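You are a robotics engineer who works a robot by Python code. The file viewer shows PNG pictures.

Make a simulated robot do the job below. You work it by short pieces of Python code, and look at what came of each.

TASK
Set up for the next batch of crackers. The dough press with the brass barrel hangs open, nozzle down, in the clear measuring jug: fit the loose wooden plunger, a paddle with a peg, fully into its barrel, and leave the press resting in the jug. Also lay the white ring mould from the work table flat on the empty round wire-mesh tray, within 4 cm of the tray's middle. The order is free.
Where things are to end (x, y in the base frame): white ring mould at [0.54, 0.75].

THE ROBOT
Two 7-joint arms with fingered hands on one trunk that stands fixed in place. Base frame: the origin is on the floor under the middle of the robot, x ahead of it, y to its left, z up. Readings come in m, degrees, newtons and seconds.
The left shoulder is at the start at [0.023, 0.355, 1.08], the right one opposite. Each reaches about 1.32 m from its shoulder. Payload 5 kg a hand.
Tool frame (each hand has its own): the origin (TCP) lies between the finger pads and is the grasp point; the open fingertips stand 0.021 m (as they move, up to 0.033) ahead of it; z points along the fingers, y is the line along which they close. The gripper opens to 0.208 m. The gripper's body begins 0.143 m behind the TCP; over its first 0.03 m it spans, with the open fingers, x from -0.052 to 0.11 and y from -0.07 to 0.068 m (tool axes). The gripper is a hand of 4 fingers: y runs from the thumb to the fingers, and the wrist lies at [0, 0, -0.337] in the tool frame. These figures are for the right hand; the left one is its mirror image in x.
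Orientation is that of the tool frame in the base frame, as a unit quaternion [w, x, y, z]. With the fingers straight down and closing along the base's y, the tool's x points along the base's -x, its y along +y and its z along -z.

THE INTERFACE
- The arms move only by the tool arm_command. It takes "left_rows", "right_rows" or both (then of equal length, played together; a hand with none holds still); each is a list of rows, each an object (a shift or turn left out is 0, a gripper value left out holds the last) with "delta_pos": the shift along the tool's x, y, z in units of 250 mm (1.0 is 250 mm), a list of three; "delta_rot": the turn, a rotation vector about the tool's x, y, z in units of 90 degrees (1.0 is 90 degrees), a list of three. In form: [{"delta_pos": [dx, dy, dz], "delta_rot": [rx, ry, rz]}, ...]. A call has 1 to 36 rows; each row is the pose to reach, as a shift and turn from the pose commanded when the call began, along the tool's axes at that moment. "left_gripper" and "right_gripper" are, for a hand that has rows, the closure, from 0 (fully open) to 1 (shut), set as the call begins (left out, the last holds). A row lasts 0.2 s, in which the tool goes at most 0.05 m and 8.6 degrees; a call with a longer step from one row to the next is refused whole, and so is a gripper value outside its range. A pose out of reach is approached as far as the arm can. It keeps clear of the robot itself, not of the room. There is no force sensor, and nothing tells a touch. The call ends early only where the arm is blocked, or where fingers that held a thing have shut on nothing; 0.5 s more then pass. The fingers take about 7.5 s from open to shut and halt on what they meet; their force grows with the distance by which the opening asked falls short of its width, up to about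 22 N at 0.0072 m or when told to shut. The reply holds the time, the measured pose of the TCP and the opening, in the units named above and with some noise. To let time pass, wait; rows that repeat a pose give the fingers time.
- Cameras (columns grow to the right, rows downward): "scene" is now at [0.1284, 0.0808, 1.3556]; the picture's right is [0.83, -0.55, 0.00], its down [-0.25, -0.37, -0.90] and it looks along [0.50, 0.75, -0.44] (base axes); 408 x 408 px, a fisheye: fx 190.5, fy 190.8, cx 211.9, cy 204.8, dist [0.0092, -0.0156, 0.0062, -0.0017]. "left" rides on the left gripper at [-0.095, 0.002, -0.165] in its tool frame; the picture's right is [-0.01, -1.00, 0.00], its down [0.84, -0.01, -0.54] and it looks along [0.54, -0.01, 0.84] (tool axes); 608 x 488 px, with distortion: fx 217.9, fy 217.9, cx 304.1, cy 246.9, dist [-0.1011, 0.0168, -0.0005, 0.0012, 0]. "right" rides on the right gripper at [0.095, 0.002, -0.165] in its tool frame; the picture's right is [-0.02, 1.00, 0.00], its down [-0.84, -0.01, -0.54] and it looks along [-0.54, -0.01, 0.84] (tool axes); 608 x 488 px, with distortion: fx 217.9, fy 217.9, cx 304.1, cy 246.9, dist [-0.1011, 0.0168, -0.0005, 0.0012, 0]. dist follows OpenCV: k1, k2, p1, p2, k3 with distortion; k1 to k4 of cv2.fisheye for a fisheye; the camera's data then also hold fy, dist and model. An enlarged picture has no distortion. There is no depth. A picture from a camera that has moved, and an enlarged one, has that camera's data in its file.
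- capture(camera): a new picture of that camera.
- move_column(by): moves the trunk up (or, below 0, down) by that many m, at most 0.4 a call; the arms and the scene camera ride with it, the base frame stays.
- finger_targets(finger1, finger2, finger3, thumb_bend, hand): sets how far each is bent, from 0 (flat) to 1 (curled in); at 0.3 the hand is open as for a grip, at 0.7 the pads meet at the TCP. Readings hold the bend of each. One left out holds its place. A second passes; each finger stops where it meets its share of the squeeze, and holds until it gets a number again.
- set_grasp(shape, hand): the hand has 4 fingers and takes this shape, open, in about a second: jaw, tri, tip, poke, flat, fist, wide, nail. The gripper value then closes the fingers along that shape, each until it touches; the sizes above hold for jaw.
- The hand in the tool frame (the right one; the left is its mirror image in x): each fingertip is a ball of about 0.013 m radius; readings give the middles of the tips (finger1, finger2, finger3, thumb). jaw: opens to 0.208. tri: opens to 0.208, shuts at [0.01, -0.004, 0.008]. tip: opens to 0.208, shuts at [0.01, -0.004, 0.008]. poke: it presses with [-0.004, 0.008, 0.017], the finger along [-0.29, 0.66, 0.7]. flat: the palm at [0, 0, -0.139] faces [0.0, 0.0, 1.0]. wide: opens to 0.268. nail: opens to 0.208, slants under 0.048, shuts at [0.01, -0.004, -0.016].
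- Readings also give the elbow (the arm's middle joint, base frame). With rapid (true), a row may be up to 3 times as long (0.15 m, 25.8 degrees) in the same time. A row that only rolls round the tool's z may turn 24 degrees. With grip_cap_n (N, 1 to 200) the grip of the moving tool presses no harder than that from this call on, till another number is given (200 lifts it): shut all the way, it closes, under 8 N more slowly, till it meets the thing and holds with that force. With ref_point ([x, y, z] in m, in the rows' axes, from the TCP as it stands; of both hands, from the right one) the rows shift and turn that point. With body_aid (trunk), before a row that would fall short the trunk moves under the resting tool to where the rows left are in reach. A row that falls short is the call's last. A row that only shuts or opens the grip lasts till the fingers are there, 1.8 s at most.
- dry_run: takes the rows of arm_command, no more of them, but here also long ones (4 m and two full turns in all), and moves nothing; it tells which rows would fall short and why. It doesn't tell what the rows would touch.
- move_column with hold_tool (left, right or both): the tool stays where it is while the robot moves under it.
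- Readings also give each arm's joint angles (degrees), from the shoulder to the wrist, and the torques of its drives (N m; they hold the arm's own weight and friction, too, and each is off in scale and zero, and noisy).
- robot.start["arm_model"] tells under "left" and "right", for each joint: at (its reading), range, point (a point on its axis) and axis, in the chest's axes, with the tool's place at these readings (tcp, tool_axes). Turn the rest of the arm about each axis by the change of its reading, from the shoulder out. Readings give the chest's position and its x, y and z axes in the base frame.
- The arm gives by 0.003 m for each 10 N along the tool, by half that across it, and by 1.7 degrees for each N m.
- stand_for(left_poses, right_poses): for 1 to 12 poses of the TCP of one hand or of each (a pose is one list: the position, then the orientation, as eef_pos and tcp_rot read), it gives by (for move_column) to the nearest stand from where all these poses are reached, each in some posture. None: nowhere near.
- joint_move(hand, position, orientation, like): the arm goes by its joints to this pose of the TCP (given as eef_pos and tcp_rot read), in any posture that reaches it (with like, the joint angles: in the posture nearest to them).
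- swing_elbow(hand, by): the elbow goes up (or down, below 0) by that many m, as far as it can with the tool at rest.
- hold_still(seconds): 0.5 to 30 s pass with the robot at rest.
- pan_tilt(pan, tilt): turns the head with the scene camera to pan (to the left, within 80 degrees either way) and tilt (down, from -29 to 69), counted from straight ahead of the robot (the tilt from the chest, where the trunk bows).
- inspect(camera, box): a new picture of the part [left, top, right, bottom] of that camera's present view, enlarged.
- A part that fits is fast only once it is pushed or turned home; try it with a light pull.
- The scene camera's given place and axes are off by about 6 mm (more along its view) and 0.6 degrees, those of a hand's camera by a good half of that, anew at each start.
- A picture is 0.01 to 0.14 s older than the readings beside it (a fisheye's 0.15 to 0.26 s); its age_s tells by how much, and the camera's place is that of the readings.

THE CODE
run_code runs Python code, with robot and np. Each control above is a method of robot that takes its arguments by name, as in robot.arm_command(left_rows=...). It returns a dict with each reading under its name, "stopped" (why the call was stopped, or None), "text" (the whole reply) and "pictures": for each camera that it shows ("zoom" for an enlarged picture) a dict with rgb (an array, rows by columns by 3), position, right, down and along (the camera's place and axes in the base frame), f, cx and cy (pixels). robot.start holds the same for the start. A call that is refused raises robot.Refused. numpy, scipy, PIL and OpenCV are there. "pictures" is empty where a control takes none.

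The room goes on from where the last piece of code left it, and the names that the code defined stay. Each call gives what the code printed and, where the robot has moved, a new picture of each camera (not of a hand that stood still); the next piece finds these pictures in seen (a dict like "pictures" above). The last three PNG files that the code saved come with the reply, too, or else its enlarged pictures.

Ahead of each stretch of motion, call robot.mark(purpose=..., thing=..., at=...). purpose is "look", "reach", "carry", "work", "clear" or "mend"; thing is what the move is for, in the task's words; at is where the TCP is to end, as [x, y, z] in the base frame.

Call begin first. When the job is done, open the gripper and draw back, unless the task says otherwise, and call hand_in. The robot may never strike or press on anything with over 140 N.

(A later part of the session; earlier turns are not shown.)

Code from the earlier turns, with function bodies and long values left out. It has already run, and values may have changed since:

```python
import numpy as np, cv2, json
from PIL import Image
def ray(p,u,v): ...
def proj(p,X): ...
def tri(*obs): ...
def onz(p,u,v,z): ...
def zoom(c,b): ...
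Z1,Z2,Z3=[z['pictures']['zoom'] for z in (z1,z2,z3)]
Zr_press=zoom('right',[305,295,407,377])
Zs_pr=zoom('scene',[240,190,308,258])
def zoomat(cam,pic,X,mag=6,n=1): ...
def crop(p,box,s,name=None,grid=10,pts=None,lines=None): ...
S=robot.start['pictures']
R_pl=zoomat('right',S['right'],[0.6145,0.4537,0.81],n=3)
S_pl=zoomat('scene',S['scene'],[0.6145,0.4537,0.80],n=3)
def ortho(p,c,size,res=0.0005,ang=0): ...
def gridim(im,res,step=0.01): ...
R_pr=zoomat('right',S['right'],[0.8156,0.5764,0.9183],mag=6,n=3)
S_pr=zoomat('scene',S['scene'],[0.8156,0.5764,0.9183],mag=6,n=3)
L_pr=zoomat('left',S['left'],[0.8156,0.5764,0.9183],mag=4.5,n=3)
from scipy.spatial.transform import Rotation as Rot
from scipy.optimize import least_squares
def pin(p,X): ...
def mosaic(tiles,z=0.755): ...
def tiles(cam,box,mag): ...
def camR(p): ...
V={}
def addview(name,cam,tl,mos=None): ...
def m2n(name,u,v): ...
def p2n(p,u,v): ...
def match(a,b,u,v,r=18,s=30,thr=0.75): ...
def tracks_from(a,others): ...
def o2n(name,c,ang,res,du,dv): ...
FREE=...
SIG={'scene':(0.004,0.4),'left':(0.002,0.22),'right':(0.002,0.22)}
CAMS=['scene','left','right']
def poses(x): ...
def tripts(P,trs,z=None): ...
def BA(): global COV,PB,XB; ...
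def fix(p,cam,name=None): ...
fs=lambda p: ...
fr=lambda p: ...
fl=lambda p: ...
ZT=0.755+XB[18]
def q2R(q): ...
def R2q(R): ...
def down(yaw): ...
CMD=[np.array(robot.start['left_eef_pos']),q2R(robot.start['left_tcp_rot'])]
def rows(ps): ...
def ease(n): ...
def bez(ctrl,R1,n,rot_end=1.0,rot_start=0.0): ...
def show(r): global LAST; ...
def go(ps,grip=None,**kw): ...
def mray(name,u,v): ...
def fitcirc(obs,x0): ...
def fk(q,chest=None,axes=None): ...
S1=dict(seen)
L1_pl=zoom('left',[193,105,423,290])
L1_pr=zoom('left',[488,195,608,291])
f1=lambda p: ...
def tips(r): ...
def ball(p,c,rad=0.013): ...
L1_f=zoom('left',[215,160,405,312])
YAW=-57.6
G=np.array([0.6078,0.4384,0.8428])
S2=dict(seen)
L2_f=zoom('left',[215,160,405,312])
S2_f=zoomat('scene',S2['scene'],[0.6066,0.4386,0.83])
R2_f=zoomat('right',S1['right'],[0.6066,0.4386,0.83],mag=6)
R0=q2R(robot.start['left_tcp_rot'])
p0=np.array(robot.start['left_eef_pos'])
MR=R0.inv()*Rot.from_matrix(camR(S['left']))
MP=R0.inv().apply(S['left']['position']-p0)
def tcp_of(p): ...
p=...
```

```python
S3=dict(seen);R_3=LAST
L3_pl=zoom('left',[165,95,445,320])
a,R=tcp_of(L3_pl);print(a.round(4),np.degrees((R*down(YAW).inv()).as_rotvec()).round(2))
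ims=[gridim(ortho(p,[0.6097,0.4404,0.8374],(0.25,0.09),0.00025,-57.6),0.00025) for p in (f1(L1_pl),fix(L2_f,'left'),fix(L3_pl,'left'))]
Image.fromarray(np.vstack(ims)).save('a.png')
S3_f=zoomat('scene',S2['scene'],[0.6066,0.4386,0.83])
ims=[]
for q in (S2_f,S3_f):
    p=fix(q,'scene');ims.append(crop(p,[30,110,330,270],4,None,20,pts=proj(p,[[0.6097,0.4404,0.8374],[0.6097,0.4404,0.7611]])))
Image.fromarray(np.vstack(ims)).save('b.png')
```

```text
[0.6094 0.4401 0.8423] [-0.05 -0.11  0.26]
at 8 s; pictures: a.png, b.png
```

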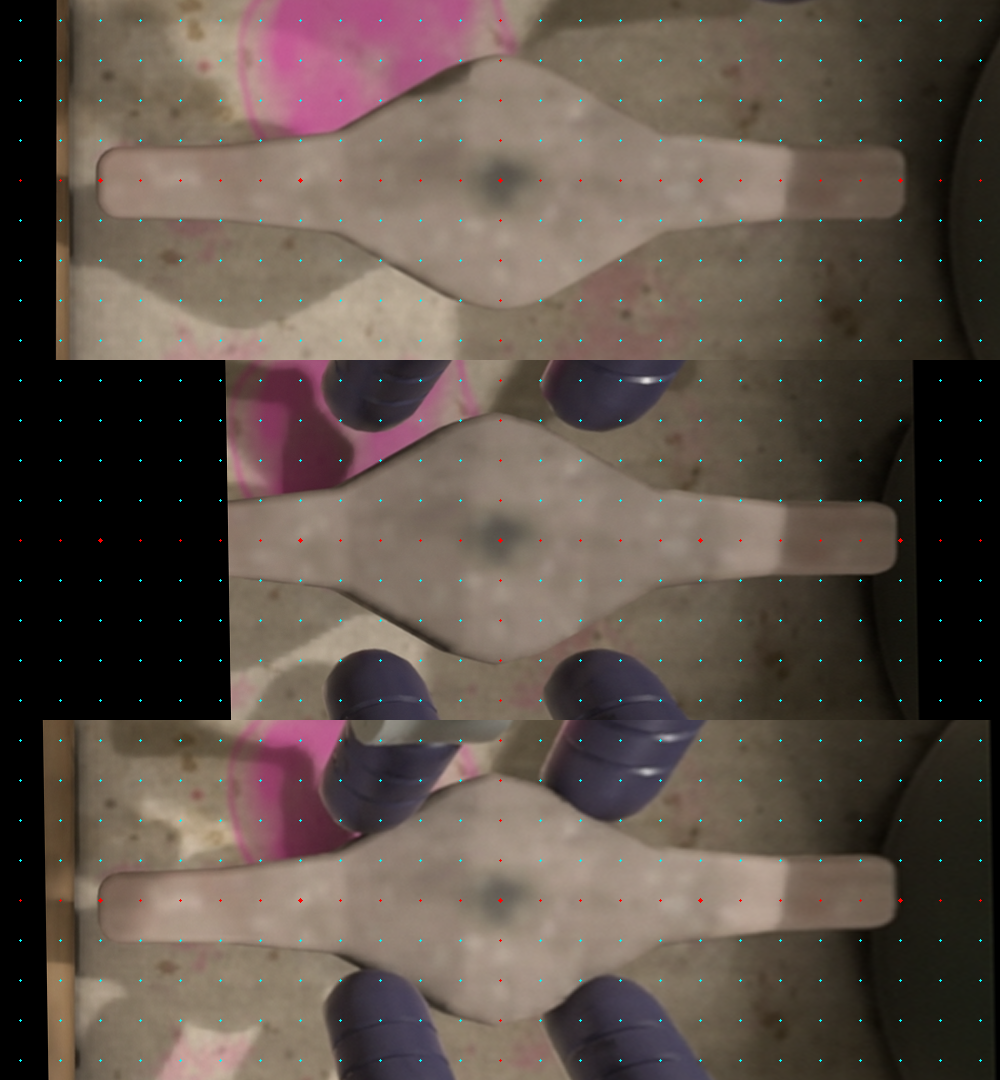

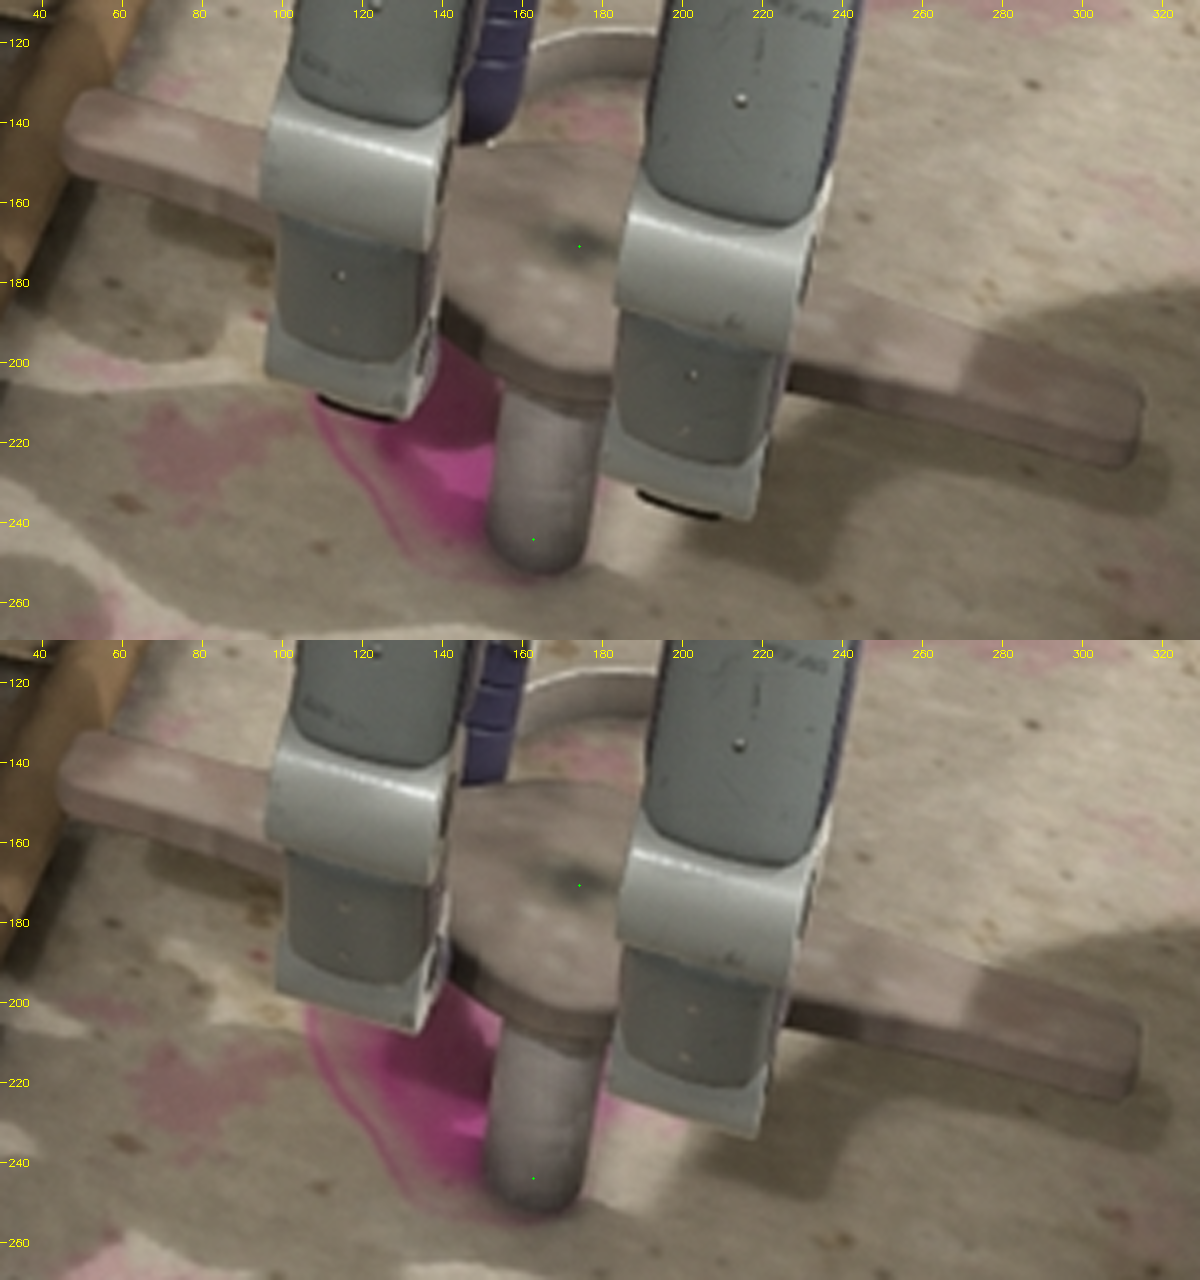

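```python
for t in V['left1']['tiles']+[L1_pl,L1_pr,L1_f]: print(t['position'],t['along'])
addview('left3','left',tiles('left',[200,90,608,310],2.0))
for t in V['left3']['tiles']: print(t['position'],t['along'])
TR=tracks_from('right0',['left0','scene0','left1','left3'])+[t for t in tracks_from('left1',['scene0','right0','left0','left3']) if 'right0' not in t]
print(len(TR),sum('left3' in t for t in TR))
BA()
print(tri((fr(R_pl),295,254.5),(fs(S_pl),184.5,152.7)))
for i,n in enumerate(V): print(n,(XB[19+6*i:22+6*i]*1e3).round(2),np.degrees(XB[22+6*i:25+6*i]).round(2))
```

```text
[0.5549 0.5201 1.0761] [ 0.2859 -0.4533 -0.8443]
[0.5549 0.5201 1.0761] [ 0.2859 -0.4533 -0.8443]
[0.5549 0.5201 1.0761] [ 0.2859 -0.4533 -0.8443]
[0.5549 0.5201 1.0761] [ 0.2859 -0.4533 -0.8443]
[0.5549 0.5201 1.0761] [ 0.2859 -0.4533 -0.8443]
[0.5549 0.5201 1.0761] [ 0.2859 -0.4533 -0.8443]
[0.5549 0.5201 1.0761] [ 0.2859 -0.4533 -0.8443]
[0.5563 0.5203 1.0072] [ 0.2975 -0.4525 -0.8407]
[0.5563 0.5203 1.0072] [ 0.2975 -0.4525 -0.8407]
179 75
scene [3.6 7.9 4.7] [ 0.1   0.55 -0.01]
left [-1.8 -2.2 -3. ] [0.05 0.   0.15]
right [-1.8 -2.3 -2.7] [-0.05  0.07 -0.29]
table z 0.758 +- 0.0016 median res 0.00010874606418183308
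bore [0.8196 0.5734 0.9151]
[-0.09  0.04 -0.14  0.2  -0.21  0.11]
(array([0.6094, 0.4395, 0.8348]), [0.0007, 0.0007])
scene0 [0.02 0.04 0.03] [ 0.    0.01 -0.  ]
right0 [-0.04 -0.05 -0.06] [-0.    0.   -0.02]
left0 [-0.05  0.01 -0.14] [ 0.03 -0.03  0.03]
left1 [ 0.63 -0.26  1.23] [-0.01 -0.03 -0.04]
left3 [-0.63  0.2  -1.16] [-0.02  0.06  0.02]
at 8 s; pictures: 081_zoom.png, 082_zoom.png
```

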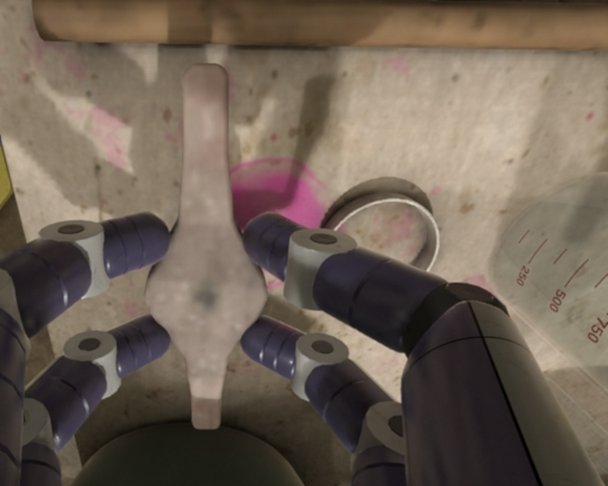

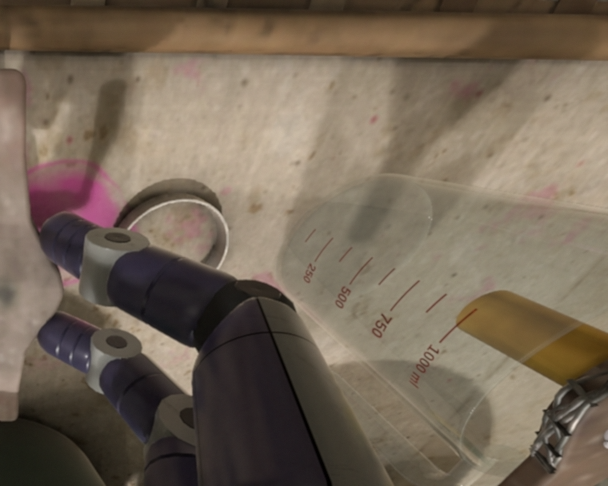

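```python
VS={'left1':(0.003,0.6)}
def BA():
    global XB,PB,COV,ZT
    sg=np.concatenate([[SIG[k][0]]*3+[np.radians(SIG[k][1])]*3 for k in CAMS]+[[0.05]]+[[VS.get(n,(0.0004,0.07))[0]]*3+[np.radians(VS.get(n,(0.0004,0.07))[1])]*3 for n in V])
    def f(x):
        P=poses(x);r=tripts(P,TR,0.755+x[18])[1]/0.0004
        r=np.sign(r)*np.sqrt(4*np.log1p(r*r/4))
        r2=tripts(P,list(FREE.values()))[1]/0.0002
        return np.r_[r,r2,x/sg]
    def f0(x):
        P=poses(x);return np.r_[tripts(P,TR,0.755+x[18])[1]/0.002,x/sg]
    x=least_squares(f0,np.zeros(len(sg)),x_scale=sg,loss='soft_l1').x
    s=least_squares(f,x,x_scale=sg);XB=s.x;PB=poses(XB);COV=np.linalg.inv(s.jac.T@s.jac);ZT=0.755+XB[18]
    for k in range(3): print(CAMS[k],(XB[6*k:6*k+3]*1e3).round(1),np.degrees(XB[6*k+3:6*k+6]).round(2))
    for i,n in enumerate(V): print(n,(XB[19+6*i:22+6*i]*1e3).round(2),np.degrees(XB[22+6*i:25+6*i]).round(2))
    print('table z',round(ZT,4),'+-',np.sqrt(COV[18,18]).round(4),'median res',np.median(abs(tripts(PB,TR,ZT)[1])))
    X,r=tripts(PB,list(FREE.values()))
    for k,x_ in zip(FREE,X): print(k,x_.round(4))
    print((r*1e3).round(2))
BA()
print(tri((fr(R_pl),295,254.5),(fs(S_pl),184.5,152.7)))
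BORE=tripts(PB,[FREE['bore']])[0][0]
ims=[gridim(ortho(p,BORE,(0.25,0.09),0.00025,-57.6),0.00025) for p in (fr(R_pr),fs(S_pr),fl(L_pr))]
Image.fromarray(np.vstack(ims)).save('b.png')
# barrel axis: nozzle end
print('nozzle',tri((fr(Zr_press),270.5,146),(fs(Zs_pr),160,194),(fl(Z3),236,233)))
CMD[0]=np.array([0.6095,0.4403,0.8423]);CMD[1]=Rot.from_rotvec(np.radians([-0.1,-0.1,0.32]))*down(YAW)
H=np.array([BORE[0]-0.0003,BORE[1],BORE[2]+0.081+0.010])
ps=bez([[0.603,0.45,1.02],[0.70,0.50,1.06],[H[0],H[1],1.07],H],down(-58.5),20)
for p,R in ps: print(p.round(3),'peg tip z',round(p[2]-0.081,3),'dist to bore',round(np.linalg.norm(p[:2]-BORE[:2]),3))
print(robot.dry_run(left_rows=rows(ps))['text'])
```

```text
scene [3.5 8.2 5. ] [ 0.1   0.55 -0.01]
left [-1.8 -2.5 -3.3] [0.08 0.02 0.16]
right [-2.  -2.  -2.3] [-0.04  0.07 -0.27]
scene0 [0.04 0.08 0.05] [ 0.    0.02 -0.  ]
right0 [-0.08 -0.08 -0.09] [-0.    0.01 -0.03]
left0 [-0.06 -0.23  0.15] [ 0.04 -0.05  0.  ]
left1 [ 1.28 -0.5   2.07] [-0.05 -0.04 -0.04]
left3 [-0.04  0.14 -0.32] [-0.03  0.05  0.01]
table z 0.7572 +- 0.0016 median res 0.00011058087452988396
bore [0.8203 0.5737 0.9145]
[-0.06  0.03 -0.1   0.14 -0.15  0.08]
(array([0.61  , 0.4399, 0.834 ]), [0.0007, 0.0007])
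nozzle (array([0.8167, 0.5712, 0.8475]), [0.0012, 0.0024, 0.0034])
[0.609 0.441 0.847] peg tip z 0.766 dist to bore 0.249
[0.609 0.442 0.862] peg tip z 0.781 dist to bore 0.249
[0.61  0.444 0.883] peg tip z 0.802 dist to bore 0.247
[0.613 0.447 0.908] peg tip z 0.827 dist to bore 0.243
[0.619 0.452 0.935] peg tip z 0.854 dist to bore 0.235
[0.629 0.459 0.961] peg tip z 0.88 dist to bore 0.223
[0.644 0.468 0.986] peg tip z 0.905 dist to bore 0.205
[0.662 0.48  1.007] peg tip z 0.926 dist to bore 0.184
[0.684 0.493 1.023] peg tip z 0.942 dist to bore 0.159
[0.708 0.507 1.035] peg tip z 0.954 dist to bore 0.131
[0.732 0.521 1.043] peg tip z 0.962 dist to bore 0.103
[0.755 0.535 1.046] peg tip z 0.965 dist to bore 0.076
[0.775 0.547 1.046] peg tip z 0.965 dist to bore 0.052
[0.792 0.557 1.042] peg tip z 0.961 dist to bore 0.033
[0.805 0.564 1.035] peg tip z 0.954 dist to bore 0.018
[0.813 0.569 1.028] peg tip z 0.947 dist to bore 0.009
[0.817 0.572 1.02 ] peg tip z 0.939 dist to bore 0.003
[0.819 0.573 1.012] peg tip z 0.931 dist to bore 0.001
[0.82  0.574 1.007] peg tip z 0.926 dist to bore 0.0
[0.82  0.574 1.006] peg tip z 0.925 dist to bore 0.0
every row is in reach
left fingertips at the last pose, as now bent (base frame): [[0.779, 0.581, 1.0], [0.807, 0.53, 0.999], [0.862, 0.564, 0.999], [0.829, 0.613, 1.0]]
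at 8 s; pictures: scene, b.png
```

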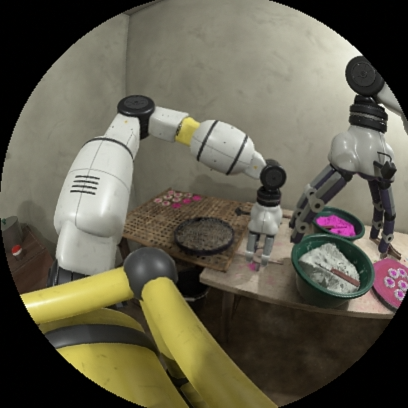

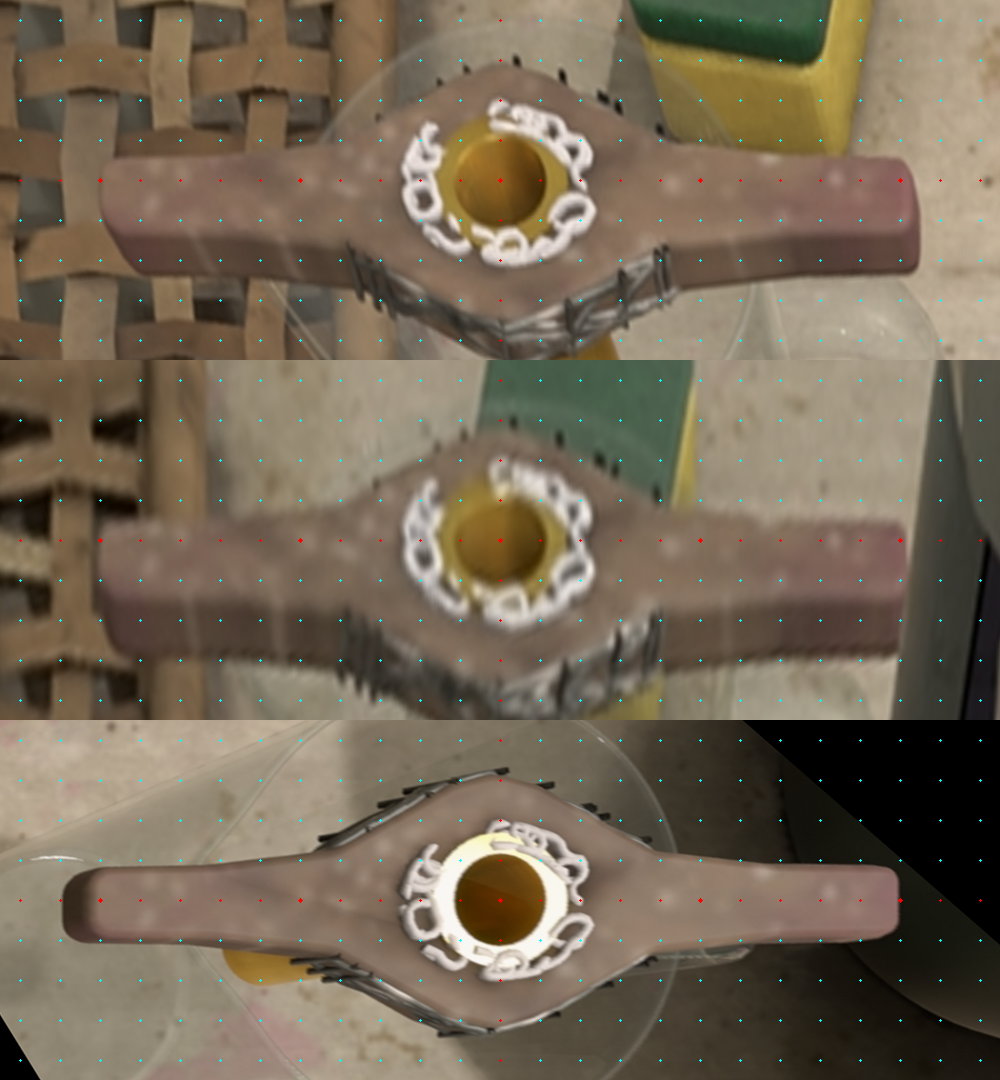

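```python
def cyl(p,top,bot,rad):
    top=np.array(top,float);bot=np.array(bot,float);ax=(top-bot)/np.linalg.norm(top-bot)
    a=np.cross(ax,top-p['position']);a/=np.linalg.norm(a);b=np.cross(ax,a);t=np.linspace(0,2*np.pi,40)[:,None];C=rad*(np.cos(t)*a+np.sin(t)*b)
    return [proj(p,top+C),proj(p,bot+C),proj(p,[top+rad*a,bot+rad*a]),proj(p,[top-rad*a,bot-rad*a])]
def side(p,c,size,res=0.0002):
    # picture resampled on the upright plane through c that faces the camera
    c=np.array(c,float);d=c-p['position'];ex=np.cross(d,[0,0,1]);ex/=np.linalg.norm(ex)
    w,h=int(round(size[0]/res)),int(round(size[1]/res))
    uu,vv=np.meshgrid((np.arange(w)-w//2)*res,(np.arange(h)-h//2)*res)
    X=c+uu.reshape(-1,1)*ex+vv.reshape(-1,1)*np.array([0,0,-1.])
    q=pin(p,X)[0].reshape(h,w,2).astype(np.float32)
    print('side axis',ex.round(3),'elev',np.degrees(np.arcsin(-d[2]/np.linalg.norm(d))).round(1))
    return cv2.remap(np.ascontiguousarray(p['rgb']),q[...,0],q[...,1],cv2.INTER_CUBIC)
ims=[gridim(side(p,BORE-[0,0,0.035],(0.05,0.13),0.00016667),0.00016667,0.005) for p in (fr(R_pr),fs(S_pr),f1(L1_pr),fl(L_pr))]
Image.fromarray(np.hstack(ims)).save('a.png')
```

```text
side axis [ 0.807 -0.591  0.   ] elev 35.1
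side axis [ 0.583 -0.812  0.   ] elev 28.8
side axis [ 0.188 -0.982  0.   ] elev 35.7
side axis [-0.733 -0.68   0.   ] elev 46.1
at 8 s; pictures: a.png
```

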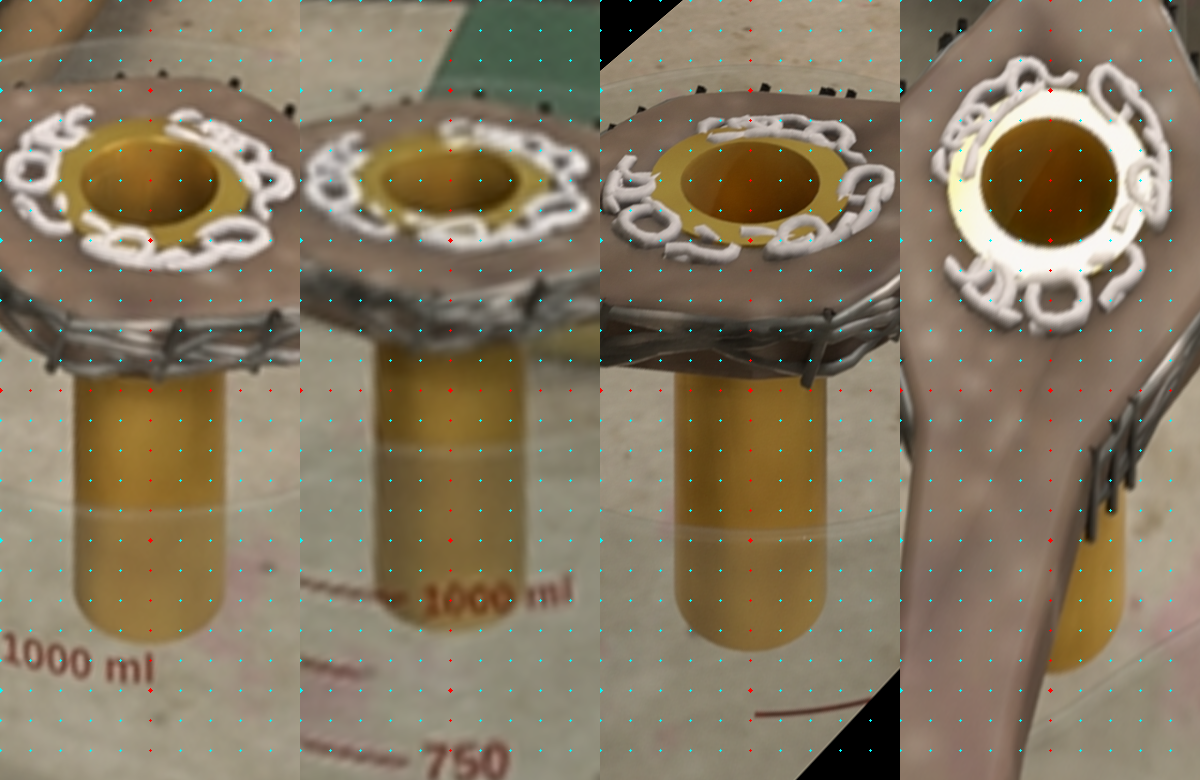

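```python
H=np.array([BORE[0]-0.0003,BORE[1],1.008])
robot.mark(purpose='carry',thing='wooden plunger',at=H.tolist())
YI=-58.5
r=go(bez([[0.603,0.45,1.02],[0.70,0.50,1.06],[H[0],H[1],1.065],H],down(YI),21))
```

```text
stopped None t 12.7 pos [0.8206, 0.5725, 1.0099] err mm [ 0.6 -1.2  1.9] rot err [ 0.07  0.36 -0.42]
  left_width 0.0389
  left_bend [0.64, 0.63, 0.63, 0.63]
  left_fingertips [[-0.0295, 0.0298, 0.007], [0.0287, 0.0303, 0.0074], [0.0293, -0.0323, 0.0066], [-0.0299, -0.029, 0.0069]]
  left_joint angles [-47.4, 143.0, 40.9, 64.5, -52.4, 88.1, 43.5]
  left_joint torques [56.48, 17.06, 18.67, -12.38, 0.02, 0.22, 0.86]
  left_elbow [0.3538, 0.6402, 1.3424]
  chest position [0.0024, 0.0006, 1.0811]
  right_eef_pos [0.5488, 0.1584, 1.1305]
at 13 s; pictures: scene, left
```

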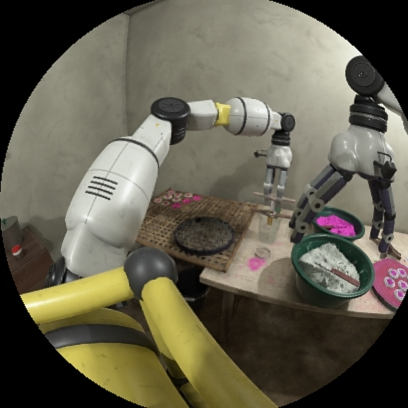

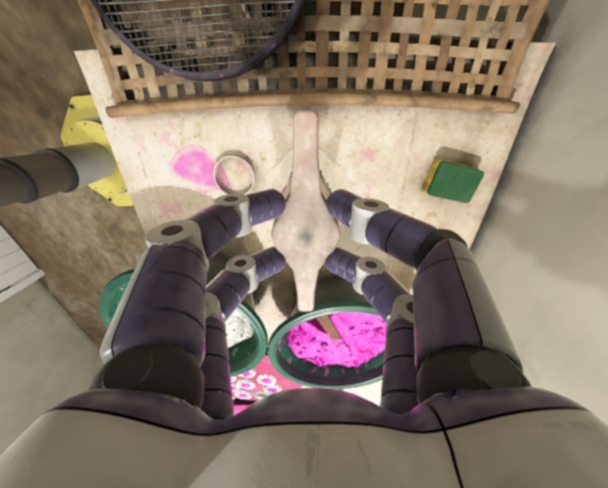

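```python
show(robot.hold_still(seconds=0.5));R_4=LAST
def look(n=2):
    global Sx,Rx
    Sx=fix(zoomat('scene',S['scene'],BORE+[0,0,0.02],mag=6.5,n=n),'scene');Rx=fix(zoomat('right',S['right'],BORE+[0,0,0.02],mag=7,n=n),'right')
    ims=[gridim(side(p,BORE+[0,0,0.01],(0.08,0.17),0.00016667),0.00016667,0.005) for p in (Rx,Sx)]
    Image.fromarray(np.hstack(ims)).save('a.png')
look(3);S4,R4=Sx,Rx
L4_pl=zoom('left',[165,95,445,320]);Image.fromarray(cv2.resize(L4_pl['rgb'],None,fx=2,fy=2,interpolation=cv2.INTER_CUBIC)).save('b.png')
```

```text
stopped None t 13.2 pos [0.8206, 0.5723, 1.0101] err mm [ 0.6 -1.4  2.1] rot err [ 0.11  0.2  -0.42]
  left_width 0.0389
  left_bend [0.64, 0.63, 0.63, 0.63]
  left_fingertips [[-0.0295, 0.0298, 0.007], [0.0287, 0.0303, 0.0074], [0.0293, -0.0323, 0.0066], [-0.0299, -0.029, 0.0069]]
  left_joint angles [-47.3, 143.0, 40.9, 64.5, -52.5, 88.1, 43.6]
  left_joint torques [56.7, 16.33, 18.69, -12.97, 0.15, 0.36, 0.79]
  left_elbow [0.3538, 0.6402, 1.3424]
  chest position [0.0023, 0.0005, 1.0811]
  right_eef_pos [0.5488, 0.1583, 1.1305]
side axis [ 0.807 -0.591  0.   ] elev 32.1
side axis [ 0.583 -0.812  0.   ] elev 26.5
at 13 s; pictures: scene, a.png, b.png
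```

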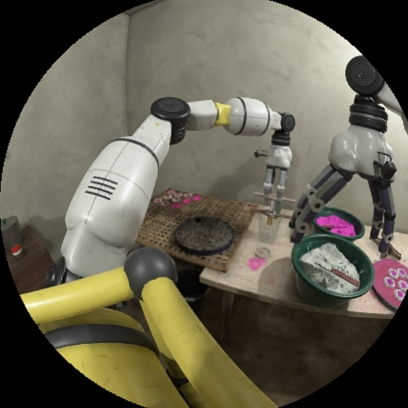

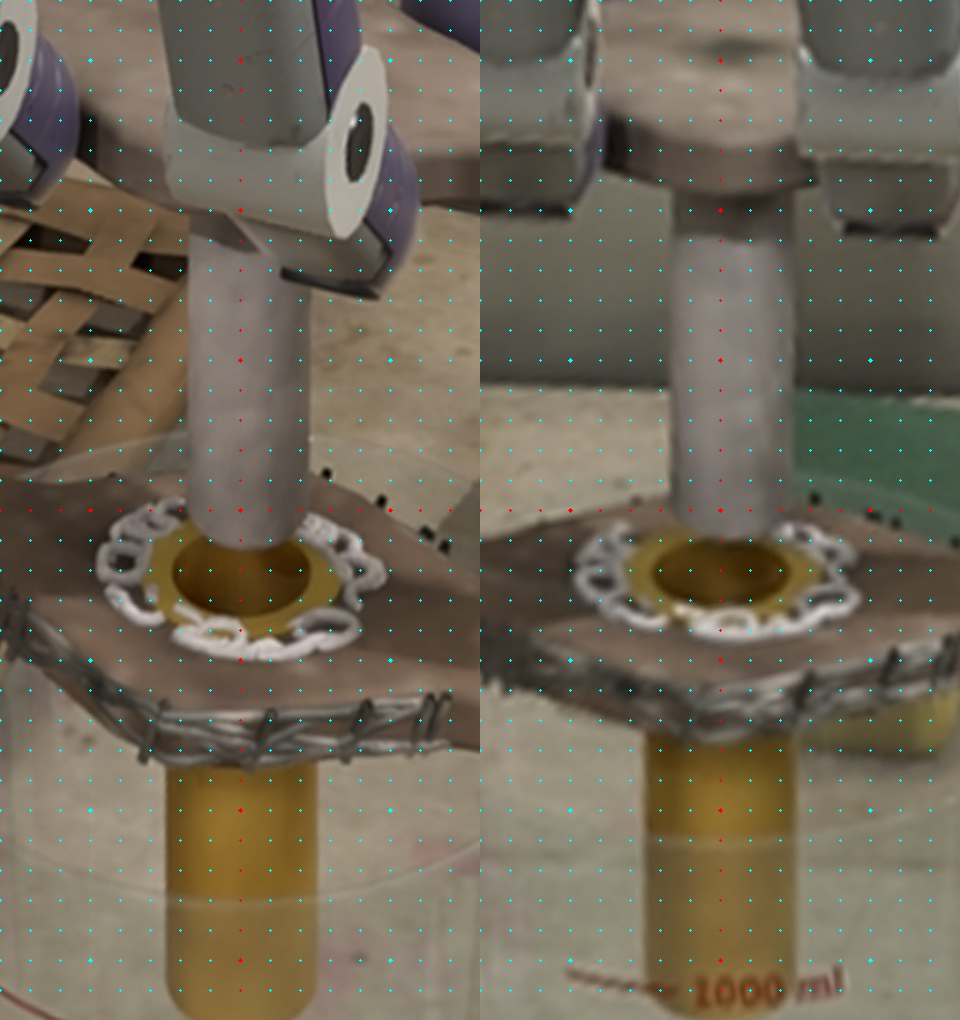

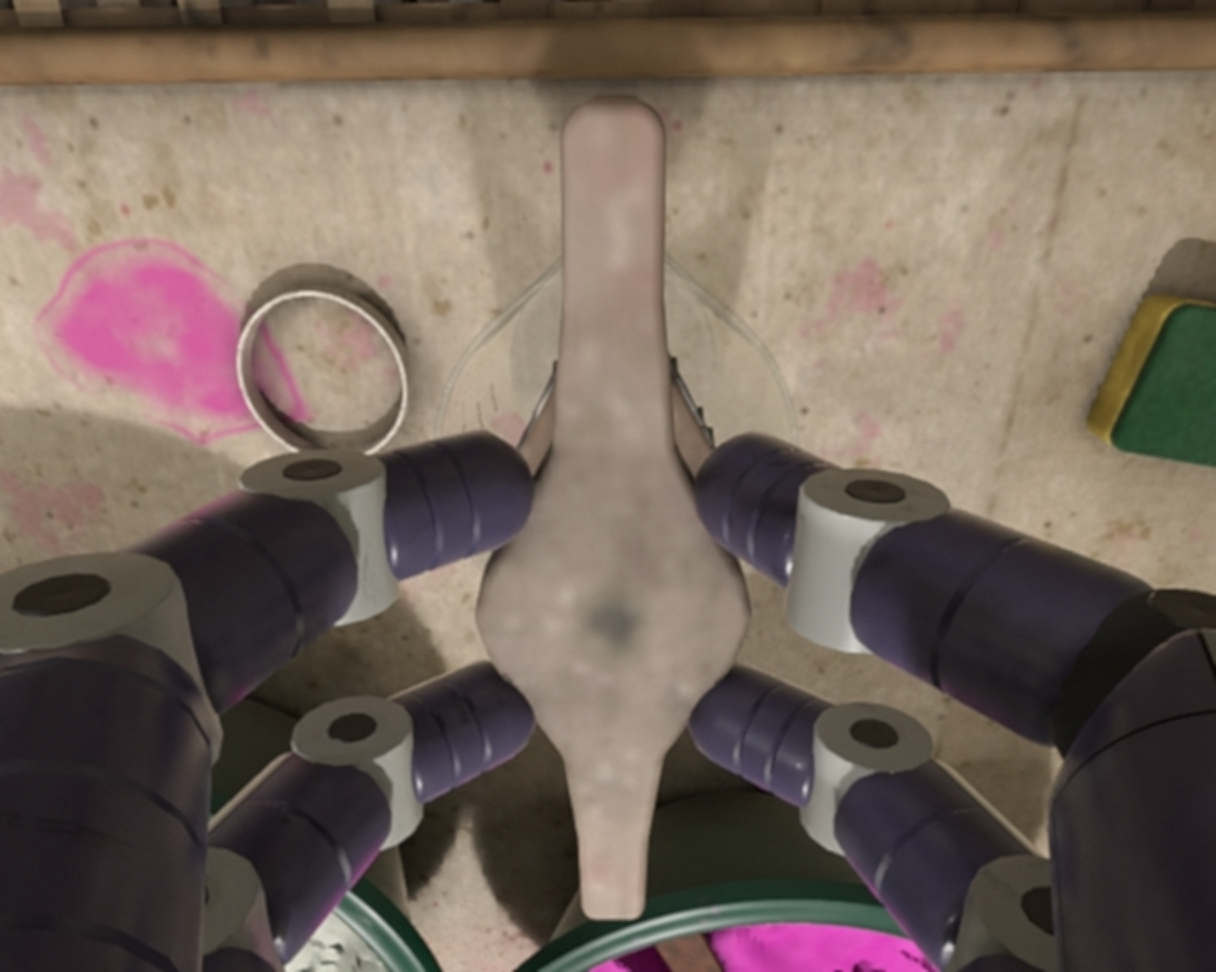

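```python
import io,contextlib
def edges(p,z0,z1,rad,c0=0.0):
    with contextlib.redirect_stdout(io.StringIO()): im=side(p,[BORE[0],BORE[1],(z0+z1)/2],(0.05,abs(z1-z0)),0.0001).astype(float)
    g=np.gradient(im,axis=1);g=(g**2).sum(2).mean(0);x=(np.arange(len(g))-len(g)//2)*0.1;out=[]
    for s in (-1,1):
        k=abs(x-c0-s*rad)<1.5;i=np.where(k)[0][g[k].argmax()];w=slice(i-7,i+8);gg=np.clip(g[w]-0.3*g[i],0,None);out.append((gg*x[w]).sum()/gg.sum())
    return round((out[0]+out[1])/2,2),round(out[1]-out[0],2)
for nm,p in (('right',R4),('scene',S4)):
    print(nm,'peg',[edges(p,BORE[2]+a,BORE[2]+a+0.008,10,1.6) for a in (0.016,0.024,0.032,0.040,0.048)])
    print(nm,'barrel',[edges(p,BORE[2]-a,BORE[2]-a-0.01,12.6) for a in (0.035,0.045,0.055)],'mouth',edges(p,BORE[2]-0.001,BORE[2]+0.001,11.5))
addview('left4','left',[L4_pl])
TR=tracks_from('right0',['left0','scene0','left1','left3','left4'])+[t for t in tracks_from('left1',['scene0','right0','left0','left3','left4']) if 'right0' not in t]+[t for t in tracks_from('left4',['scene0','right0','left0','left1']) if 'right0' not in t and 'left1' not in t]
print(sum('left4' in t for t in TR));BA()
BORE=tripts(PB,[FREE['bore']])[0][0]
L4_z=zoom('left',[255,150,357,232]);f4=lambda p:fix(p,'left','left4')
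ims=[gridim(ortho(p,BORE,(0.125,0.07),0.000125,-57.5),0.000125,0.005) for p in (fl(L_pr),f4(L4_z))]
Image.fromarray(np.vstack(ims)).save('a.png')
ztop=R_4['left_eef_pos'][2]-(0.8423-(ZT+0.0768+0.001))
Image.fromarray(gridim(ortho(f4(L4_pl),[BORE[0],BORE[1],ztop],(0.22,0.09),0.0002,-57.5),0.0002,0.005)).save('b.png')
```

```text
right peg [(np.float64(1.79), np.float64(19.41)), (np.float64(1.4), np.float64(20.36)), (np.float64(1.45), np.float64(20.39)), (np.float64(1.49), np.float64(20.43)), (np.float64(1.98), np.float64(21.37))]
right barrel [(np.float64(0.17), np.float64(25.31)), (np.float64(0.2), np.float64(25.36)), (np.float64(0.18), np.float64(25.33))] mouth (np.float64(0.17), np.float64(23.01))
scene peg [(np.float64(1.83), np.float64(20.65)), (np.float64(1.86), np.float64(20.63)), (np.float64(2.05), np.float64(20.39)), (np.float64(2.19), np.float64(20.13)), (np.float64(0.96), np.float64(18.19))]
scene barrel [(np.float64(-0.03), np.float64(25.25)), (np.float64(-0.05), np.float64(25.34)), (np.float64(-0.07), np.float64(25.27))] mouth (np.float64(0.12), np.float64(22.98))
58
scene [3.6 8.1 5.9] [ 0.11  0.56 -0.01]
left [-1.5 -2.4 -3.5] [0.08 0.01 0.18]
right [-1.6 -1.8 -1.9] [-0.04  0.07 -0.26]
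scene0 [0.04 0.08 0.06] [ 0.    0.02 -0.  ]
right0 [-0.06 -0.07 -0.07] [-0.    0.01 -0.03]
left0 [-0.03 -0.35  0.37] [ 0.03 -0.06 -0.01]
left1 [ 0.98 -0.57  2.19] [-0.05 -0.03 -0.05]
left3 [-0.23  0.15 -0.29] [-0.03  0.06 -0.  ]
left4 [ 0.19  0.11 -0.25] [0.   0.   0.03]
table z 0.7577 +- 0.0015 median res 0.00010588010515514414
bore [0.8201 0.5737 0.9148]
[-0.05  0.01 -0.1   0.16 -0.19  0.09]
at 13 s; pictures: a.png, b.png
```

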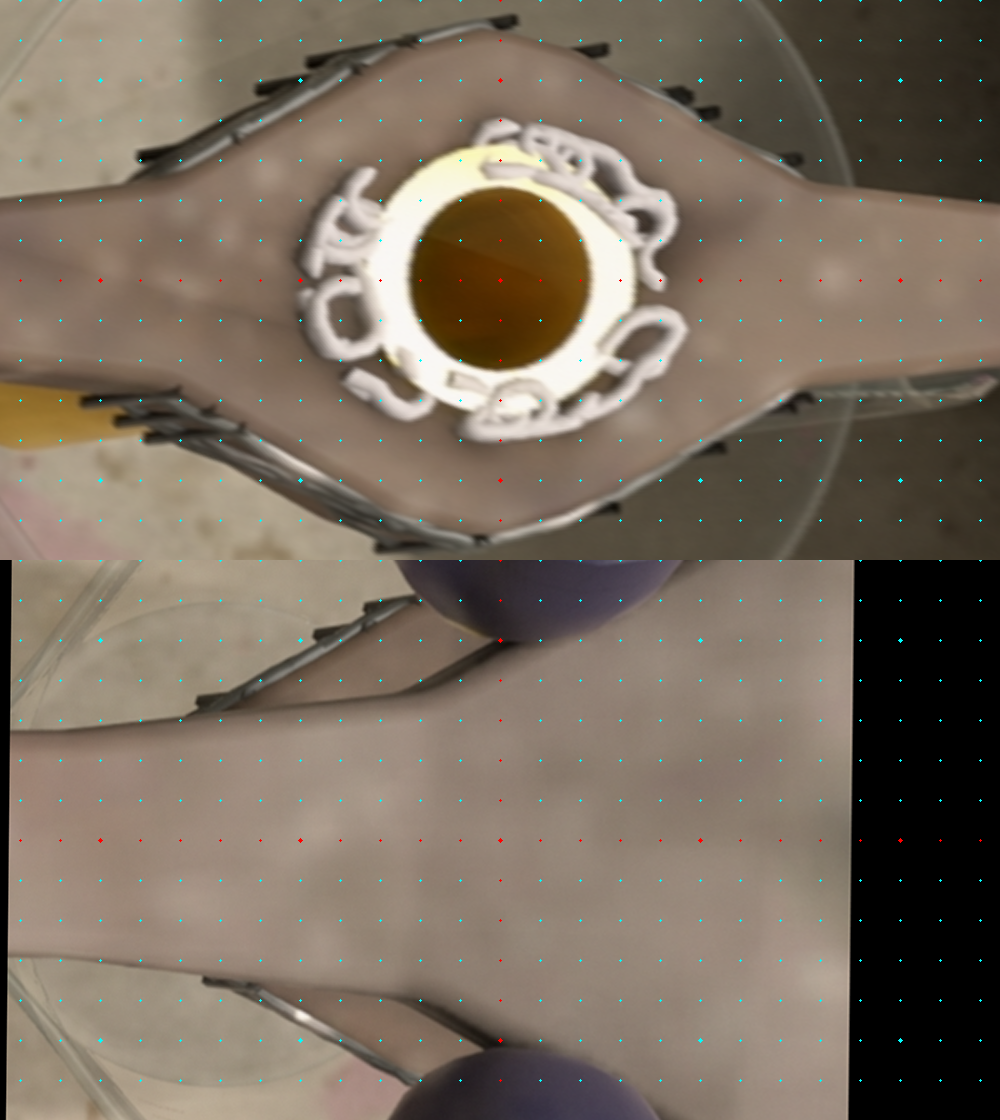

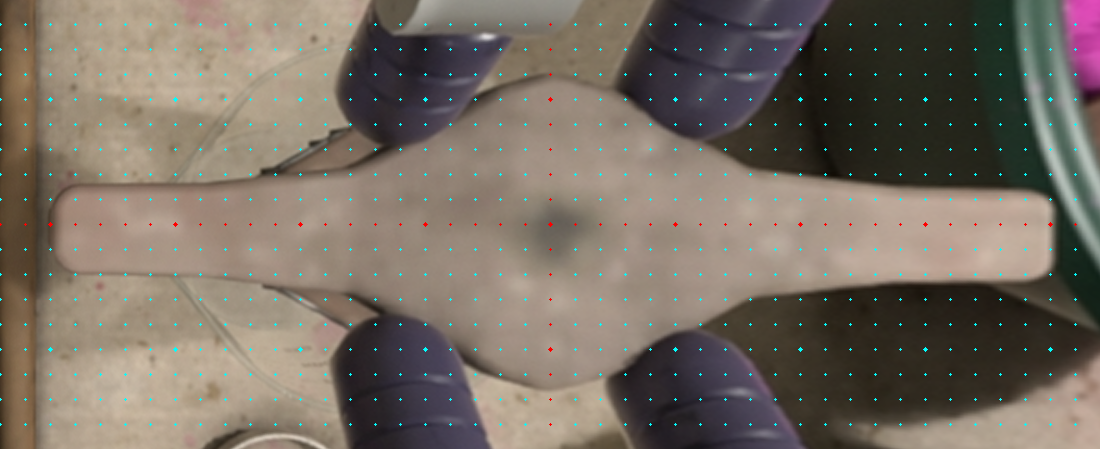

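```python
robot.mark(purpose='work',thing='wooden plunger into the barrel of the dough press',at=[0.821,0.575,0.931])
tgt=CMD[0]+[0.0004,0.0025,-0.008]
r=go(bez([tgt+[0,0,0.004],tgt],down(YI+0.3),4))
show(robot.hold_still(seconds=0.5));R_5=LAST
look(2)
def offs(zs):
    o=[]
    for nm,p in (('right',Rx),('scene',Sx)):
        b=np.mean([edges(p,BORE[2]-a,BORE[2]-a-0.01,12.6)[0] for a in (0.035,0.045,0.055)])
        e=[edges(p,BORE[2]+a,BORE[2]+a+0.008,10.2,b) for a in zs]
        print(nm,'barrel',round(b,2),'peg',np.array(e).tolist())
        g=[c for c,w in e if abs(w-20.45)<0.35];o.append(np.mean(g)-b if g else np.nan)
    d=np.linalg.solve([[0.807,-0.591],[0.583,-0.812]],o);print('peg - bore, mm',d.round(2));return d
offs((0.008,0.016,0.024,0.032))
```

```text
stopped None t 14.5 pos [0.821, 0.5745, 1.0026] err mm [ 0.6 -1.7  2.6] rot err [ 0.06  0.1  -0.21]
  left_width 0.0389
  left_bend [0.64, 0.63, 0.63, 0.63]
  left_fingertips [[-0.0295, 0.0298, 0.007], [0.0287, 0.0303, 0.0074], [0.0293, -0.0323, 0.0066], [-0.0299, -0.029, 0.0069]]
  left_joint angles [-47.6, 142.7, 40.6, 64.9, -52.5, 87.3, 43.8]
  left_joint torques [55.84, 17.35, 18.12, -12.08, 0.05, 0.39, 0.68]
  left_elbow [0.3537, 0.6461, 1.337]
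  chest position [0.0024, 0.0005, 1.0811]
  right_eef_pos [0.5489, 0.1583, 1.1305]
stopped None t 15.0 pos [0.8209, 0.5747, 1.0026] err mm [ 0.5 -1.5  2.6] rot err [ 0.06  0.1  -0.21]
  left_width 0.0389
  left_bend [0.64, 0.63, 0.63, 0.63]
  left_fingertips [[-0.0295, 0.0298, 0.007], [0.0287, 0.0303, 0.0074], [0.0293, -0.0323, 0.0066], [-0.0299, -0.029, 0.0069]]
  left_joint angles [-47.6, 142.7, 40.6, 64.9, -52.5, 87.3, 43.8]
  left_joint torques [57.13, 16.3, 18.46, -13.37, 0.1, 0.23, 0.74]
  left_elbow [0.3537, 0.6461, 1.337]
  chest position [0.0023, 0.0006, 1.0811]
  right_eef_pos [0.5488, 0.1584, 1.1305]
side axis [ 0.806 -0.591  0.   ] elev 32.1
side axis [ 0.583 -0.813  0.   ] elev 26.5
right barrel 0.17 peg [[0.8, 20.25], [0.89, 20.24], [0.88, 20.27], [0.93, 20.2]]
scene barrel -0.18 peg [[0.6, 20.37], [0.58, 20.51], [0.59, 20.51], [0.8, 20.08]]
peg - bore, mm [ 0.38 -0.68]
at 15 s; pictures: scene, left, a.png
```

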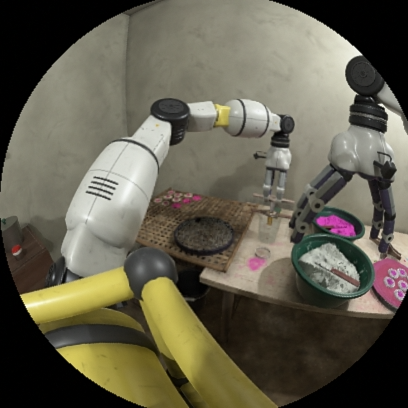

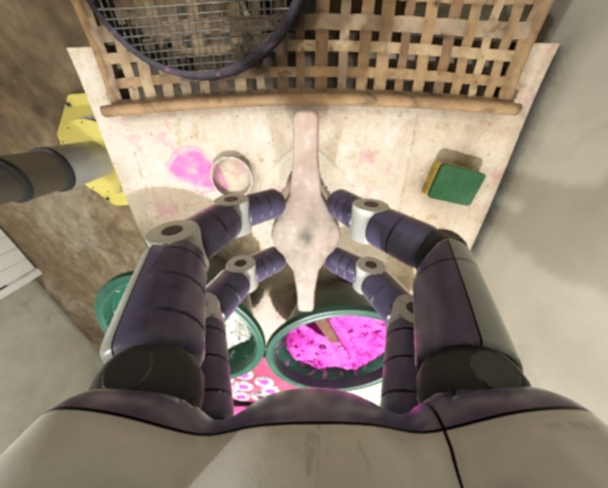

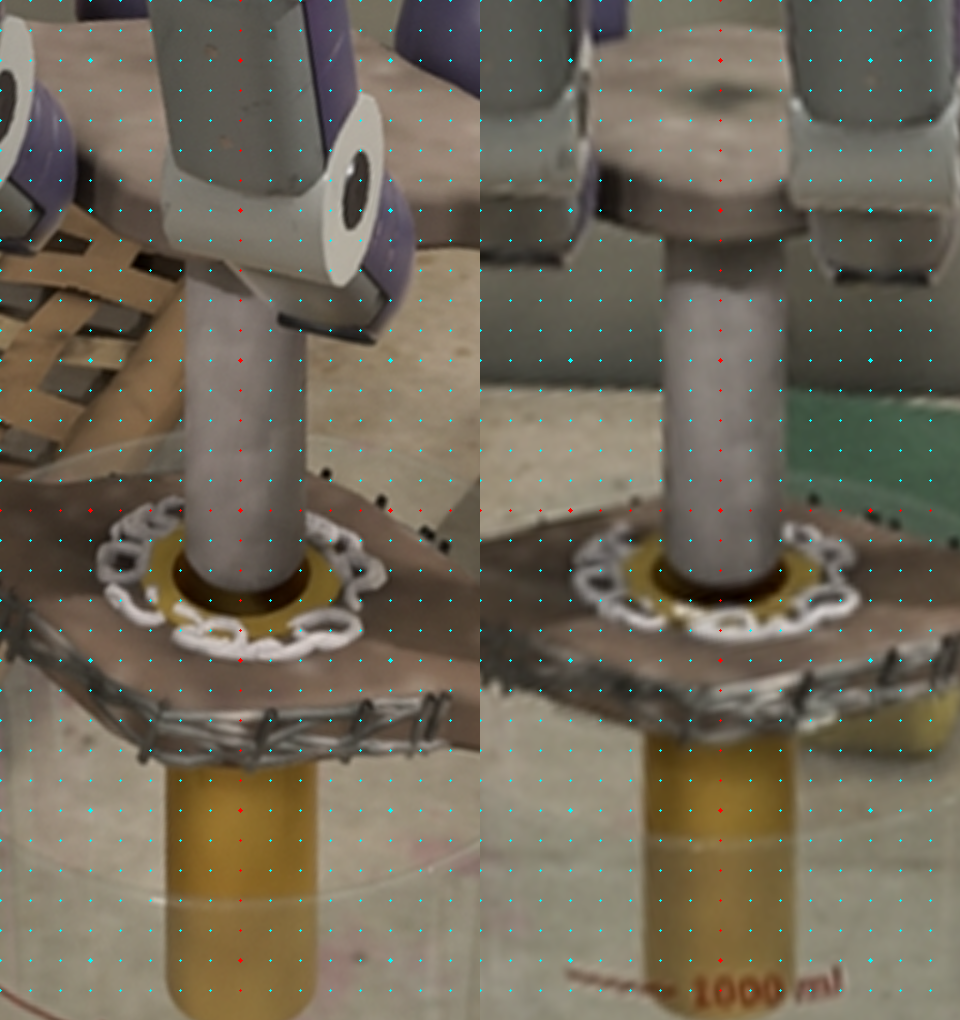

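```python
b=CMD[0]+[-0.0004,0.0007,0]
r=go([(b-[0,0,d],CMD[1]) for d in (0.001,0.003,0.005,0.008,0.012,0.016,0.020)]);R_6=LAST
look(2);offs((0.004,0.012,0.018))
```

```text
stopped None t 16.9 pos [0.8197, 0.5741, 0.982] err mm [-0.3 -2.8  2. ] rot err [ 0.06  0.1  -0.21]
  left_width 0.0393
  left_bend [0.64, 0.63, 0.63, 0.63]
  left_fingertips [[-0.0295, 0.0298, 0.007], [0.0287, 0.0303, 0.0074], [0.0293, -0.0323, 0.0066], [-0.0299, -0.029, 0.0069]]
  left_joint angles [-48.1, 142.2, 40.0, 66.4, -52.8, 85.5, 44.3]
  left_joint torques [56.56, 16.47, 18.95, -12.88, 0.17, 0.25, 0.76]
  left_elbow [0.3559, 0.652, 1.3318]
  chest position [0.0024, 0.0005, 1.0811]
  right_eef_pos [0.5489, 0.1583, 1.1305]
side axis [ 0.807 -0.591  0.   ] elev 32.1
side axis [ 0.583 -0.812  0.   ] elev 26.5
right barrel 0.16 peg [[0.29, 20.29], [0.36, 20.37], [-0.14, 19.39]]
scene barrel 0.06 peg [[0.05, 20.14], [-0.62, 18.91], [0.17, 20.44]]
peg - bore, mm [0.33 0.17]
at 17 s; pictures: scene, left, a.png
```

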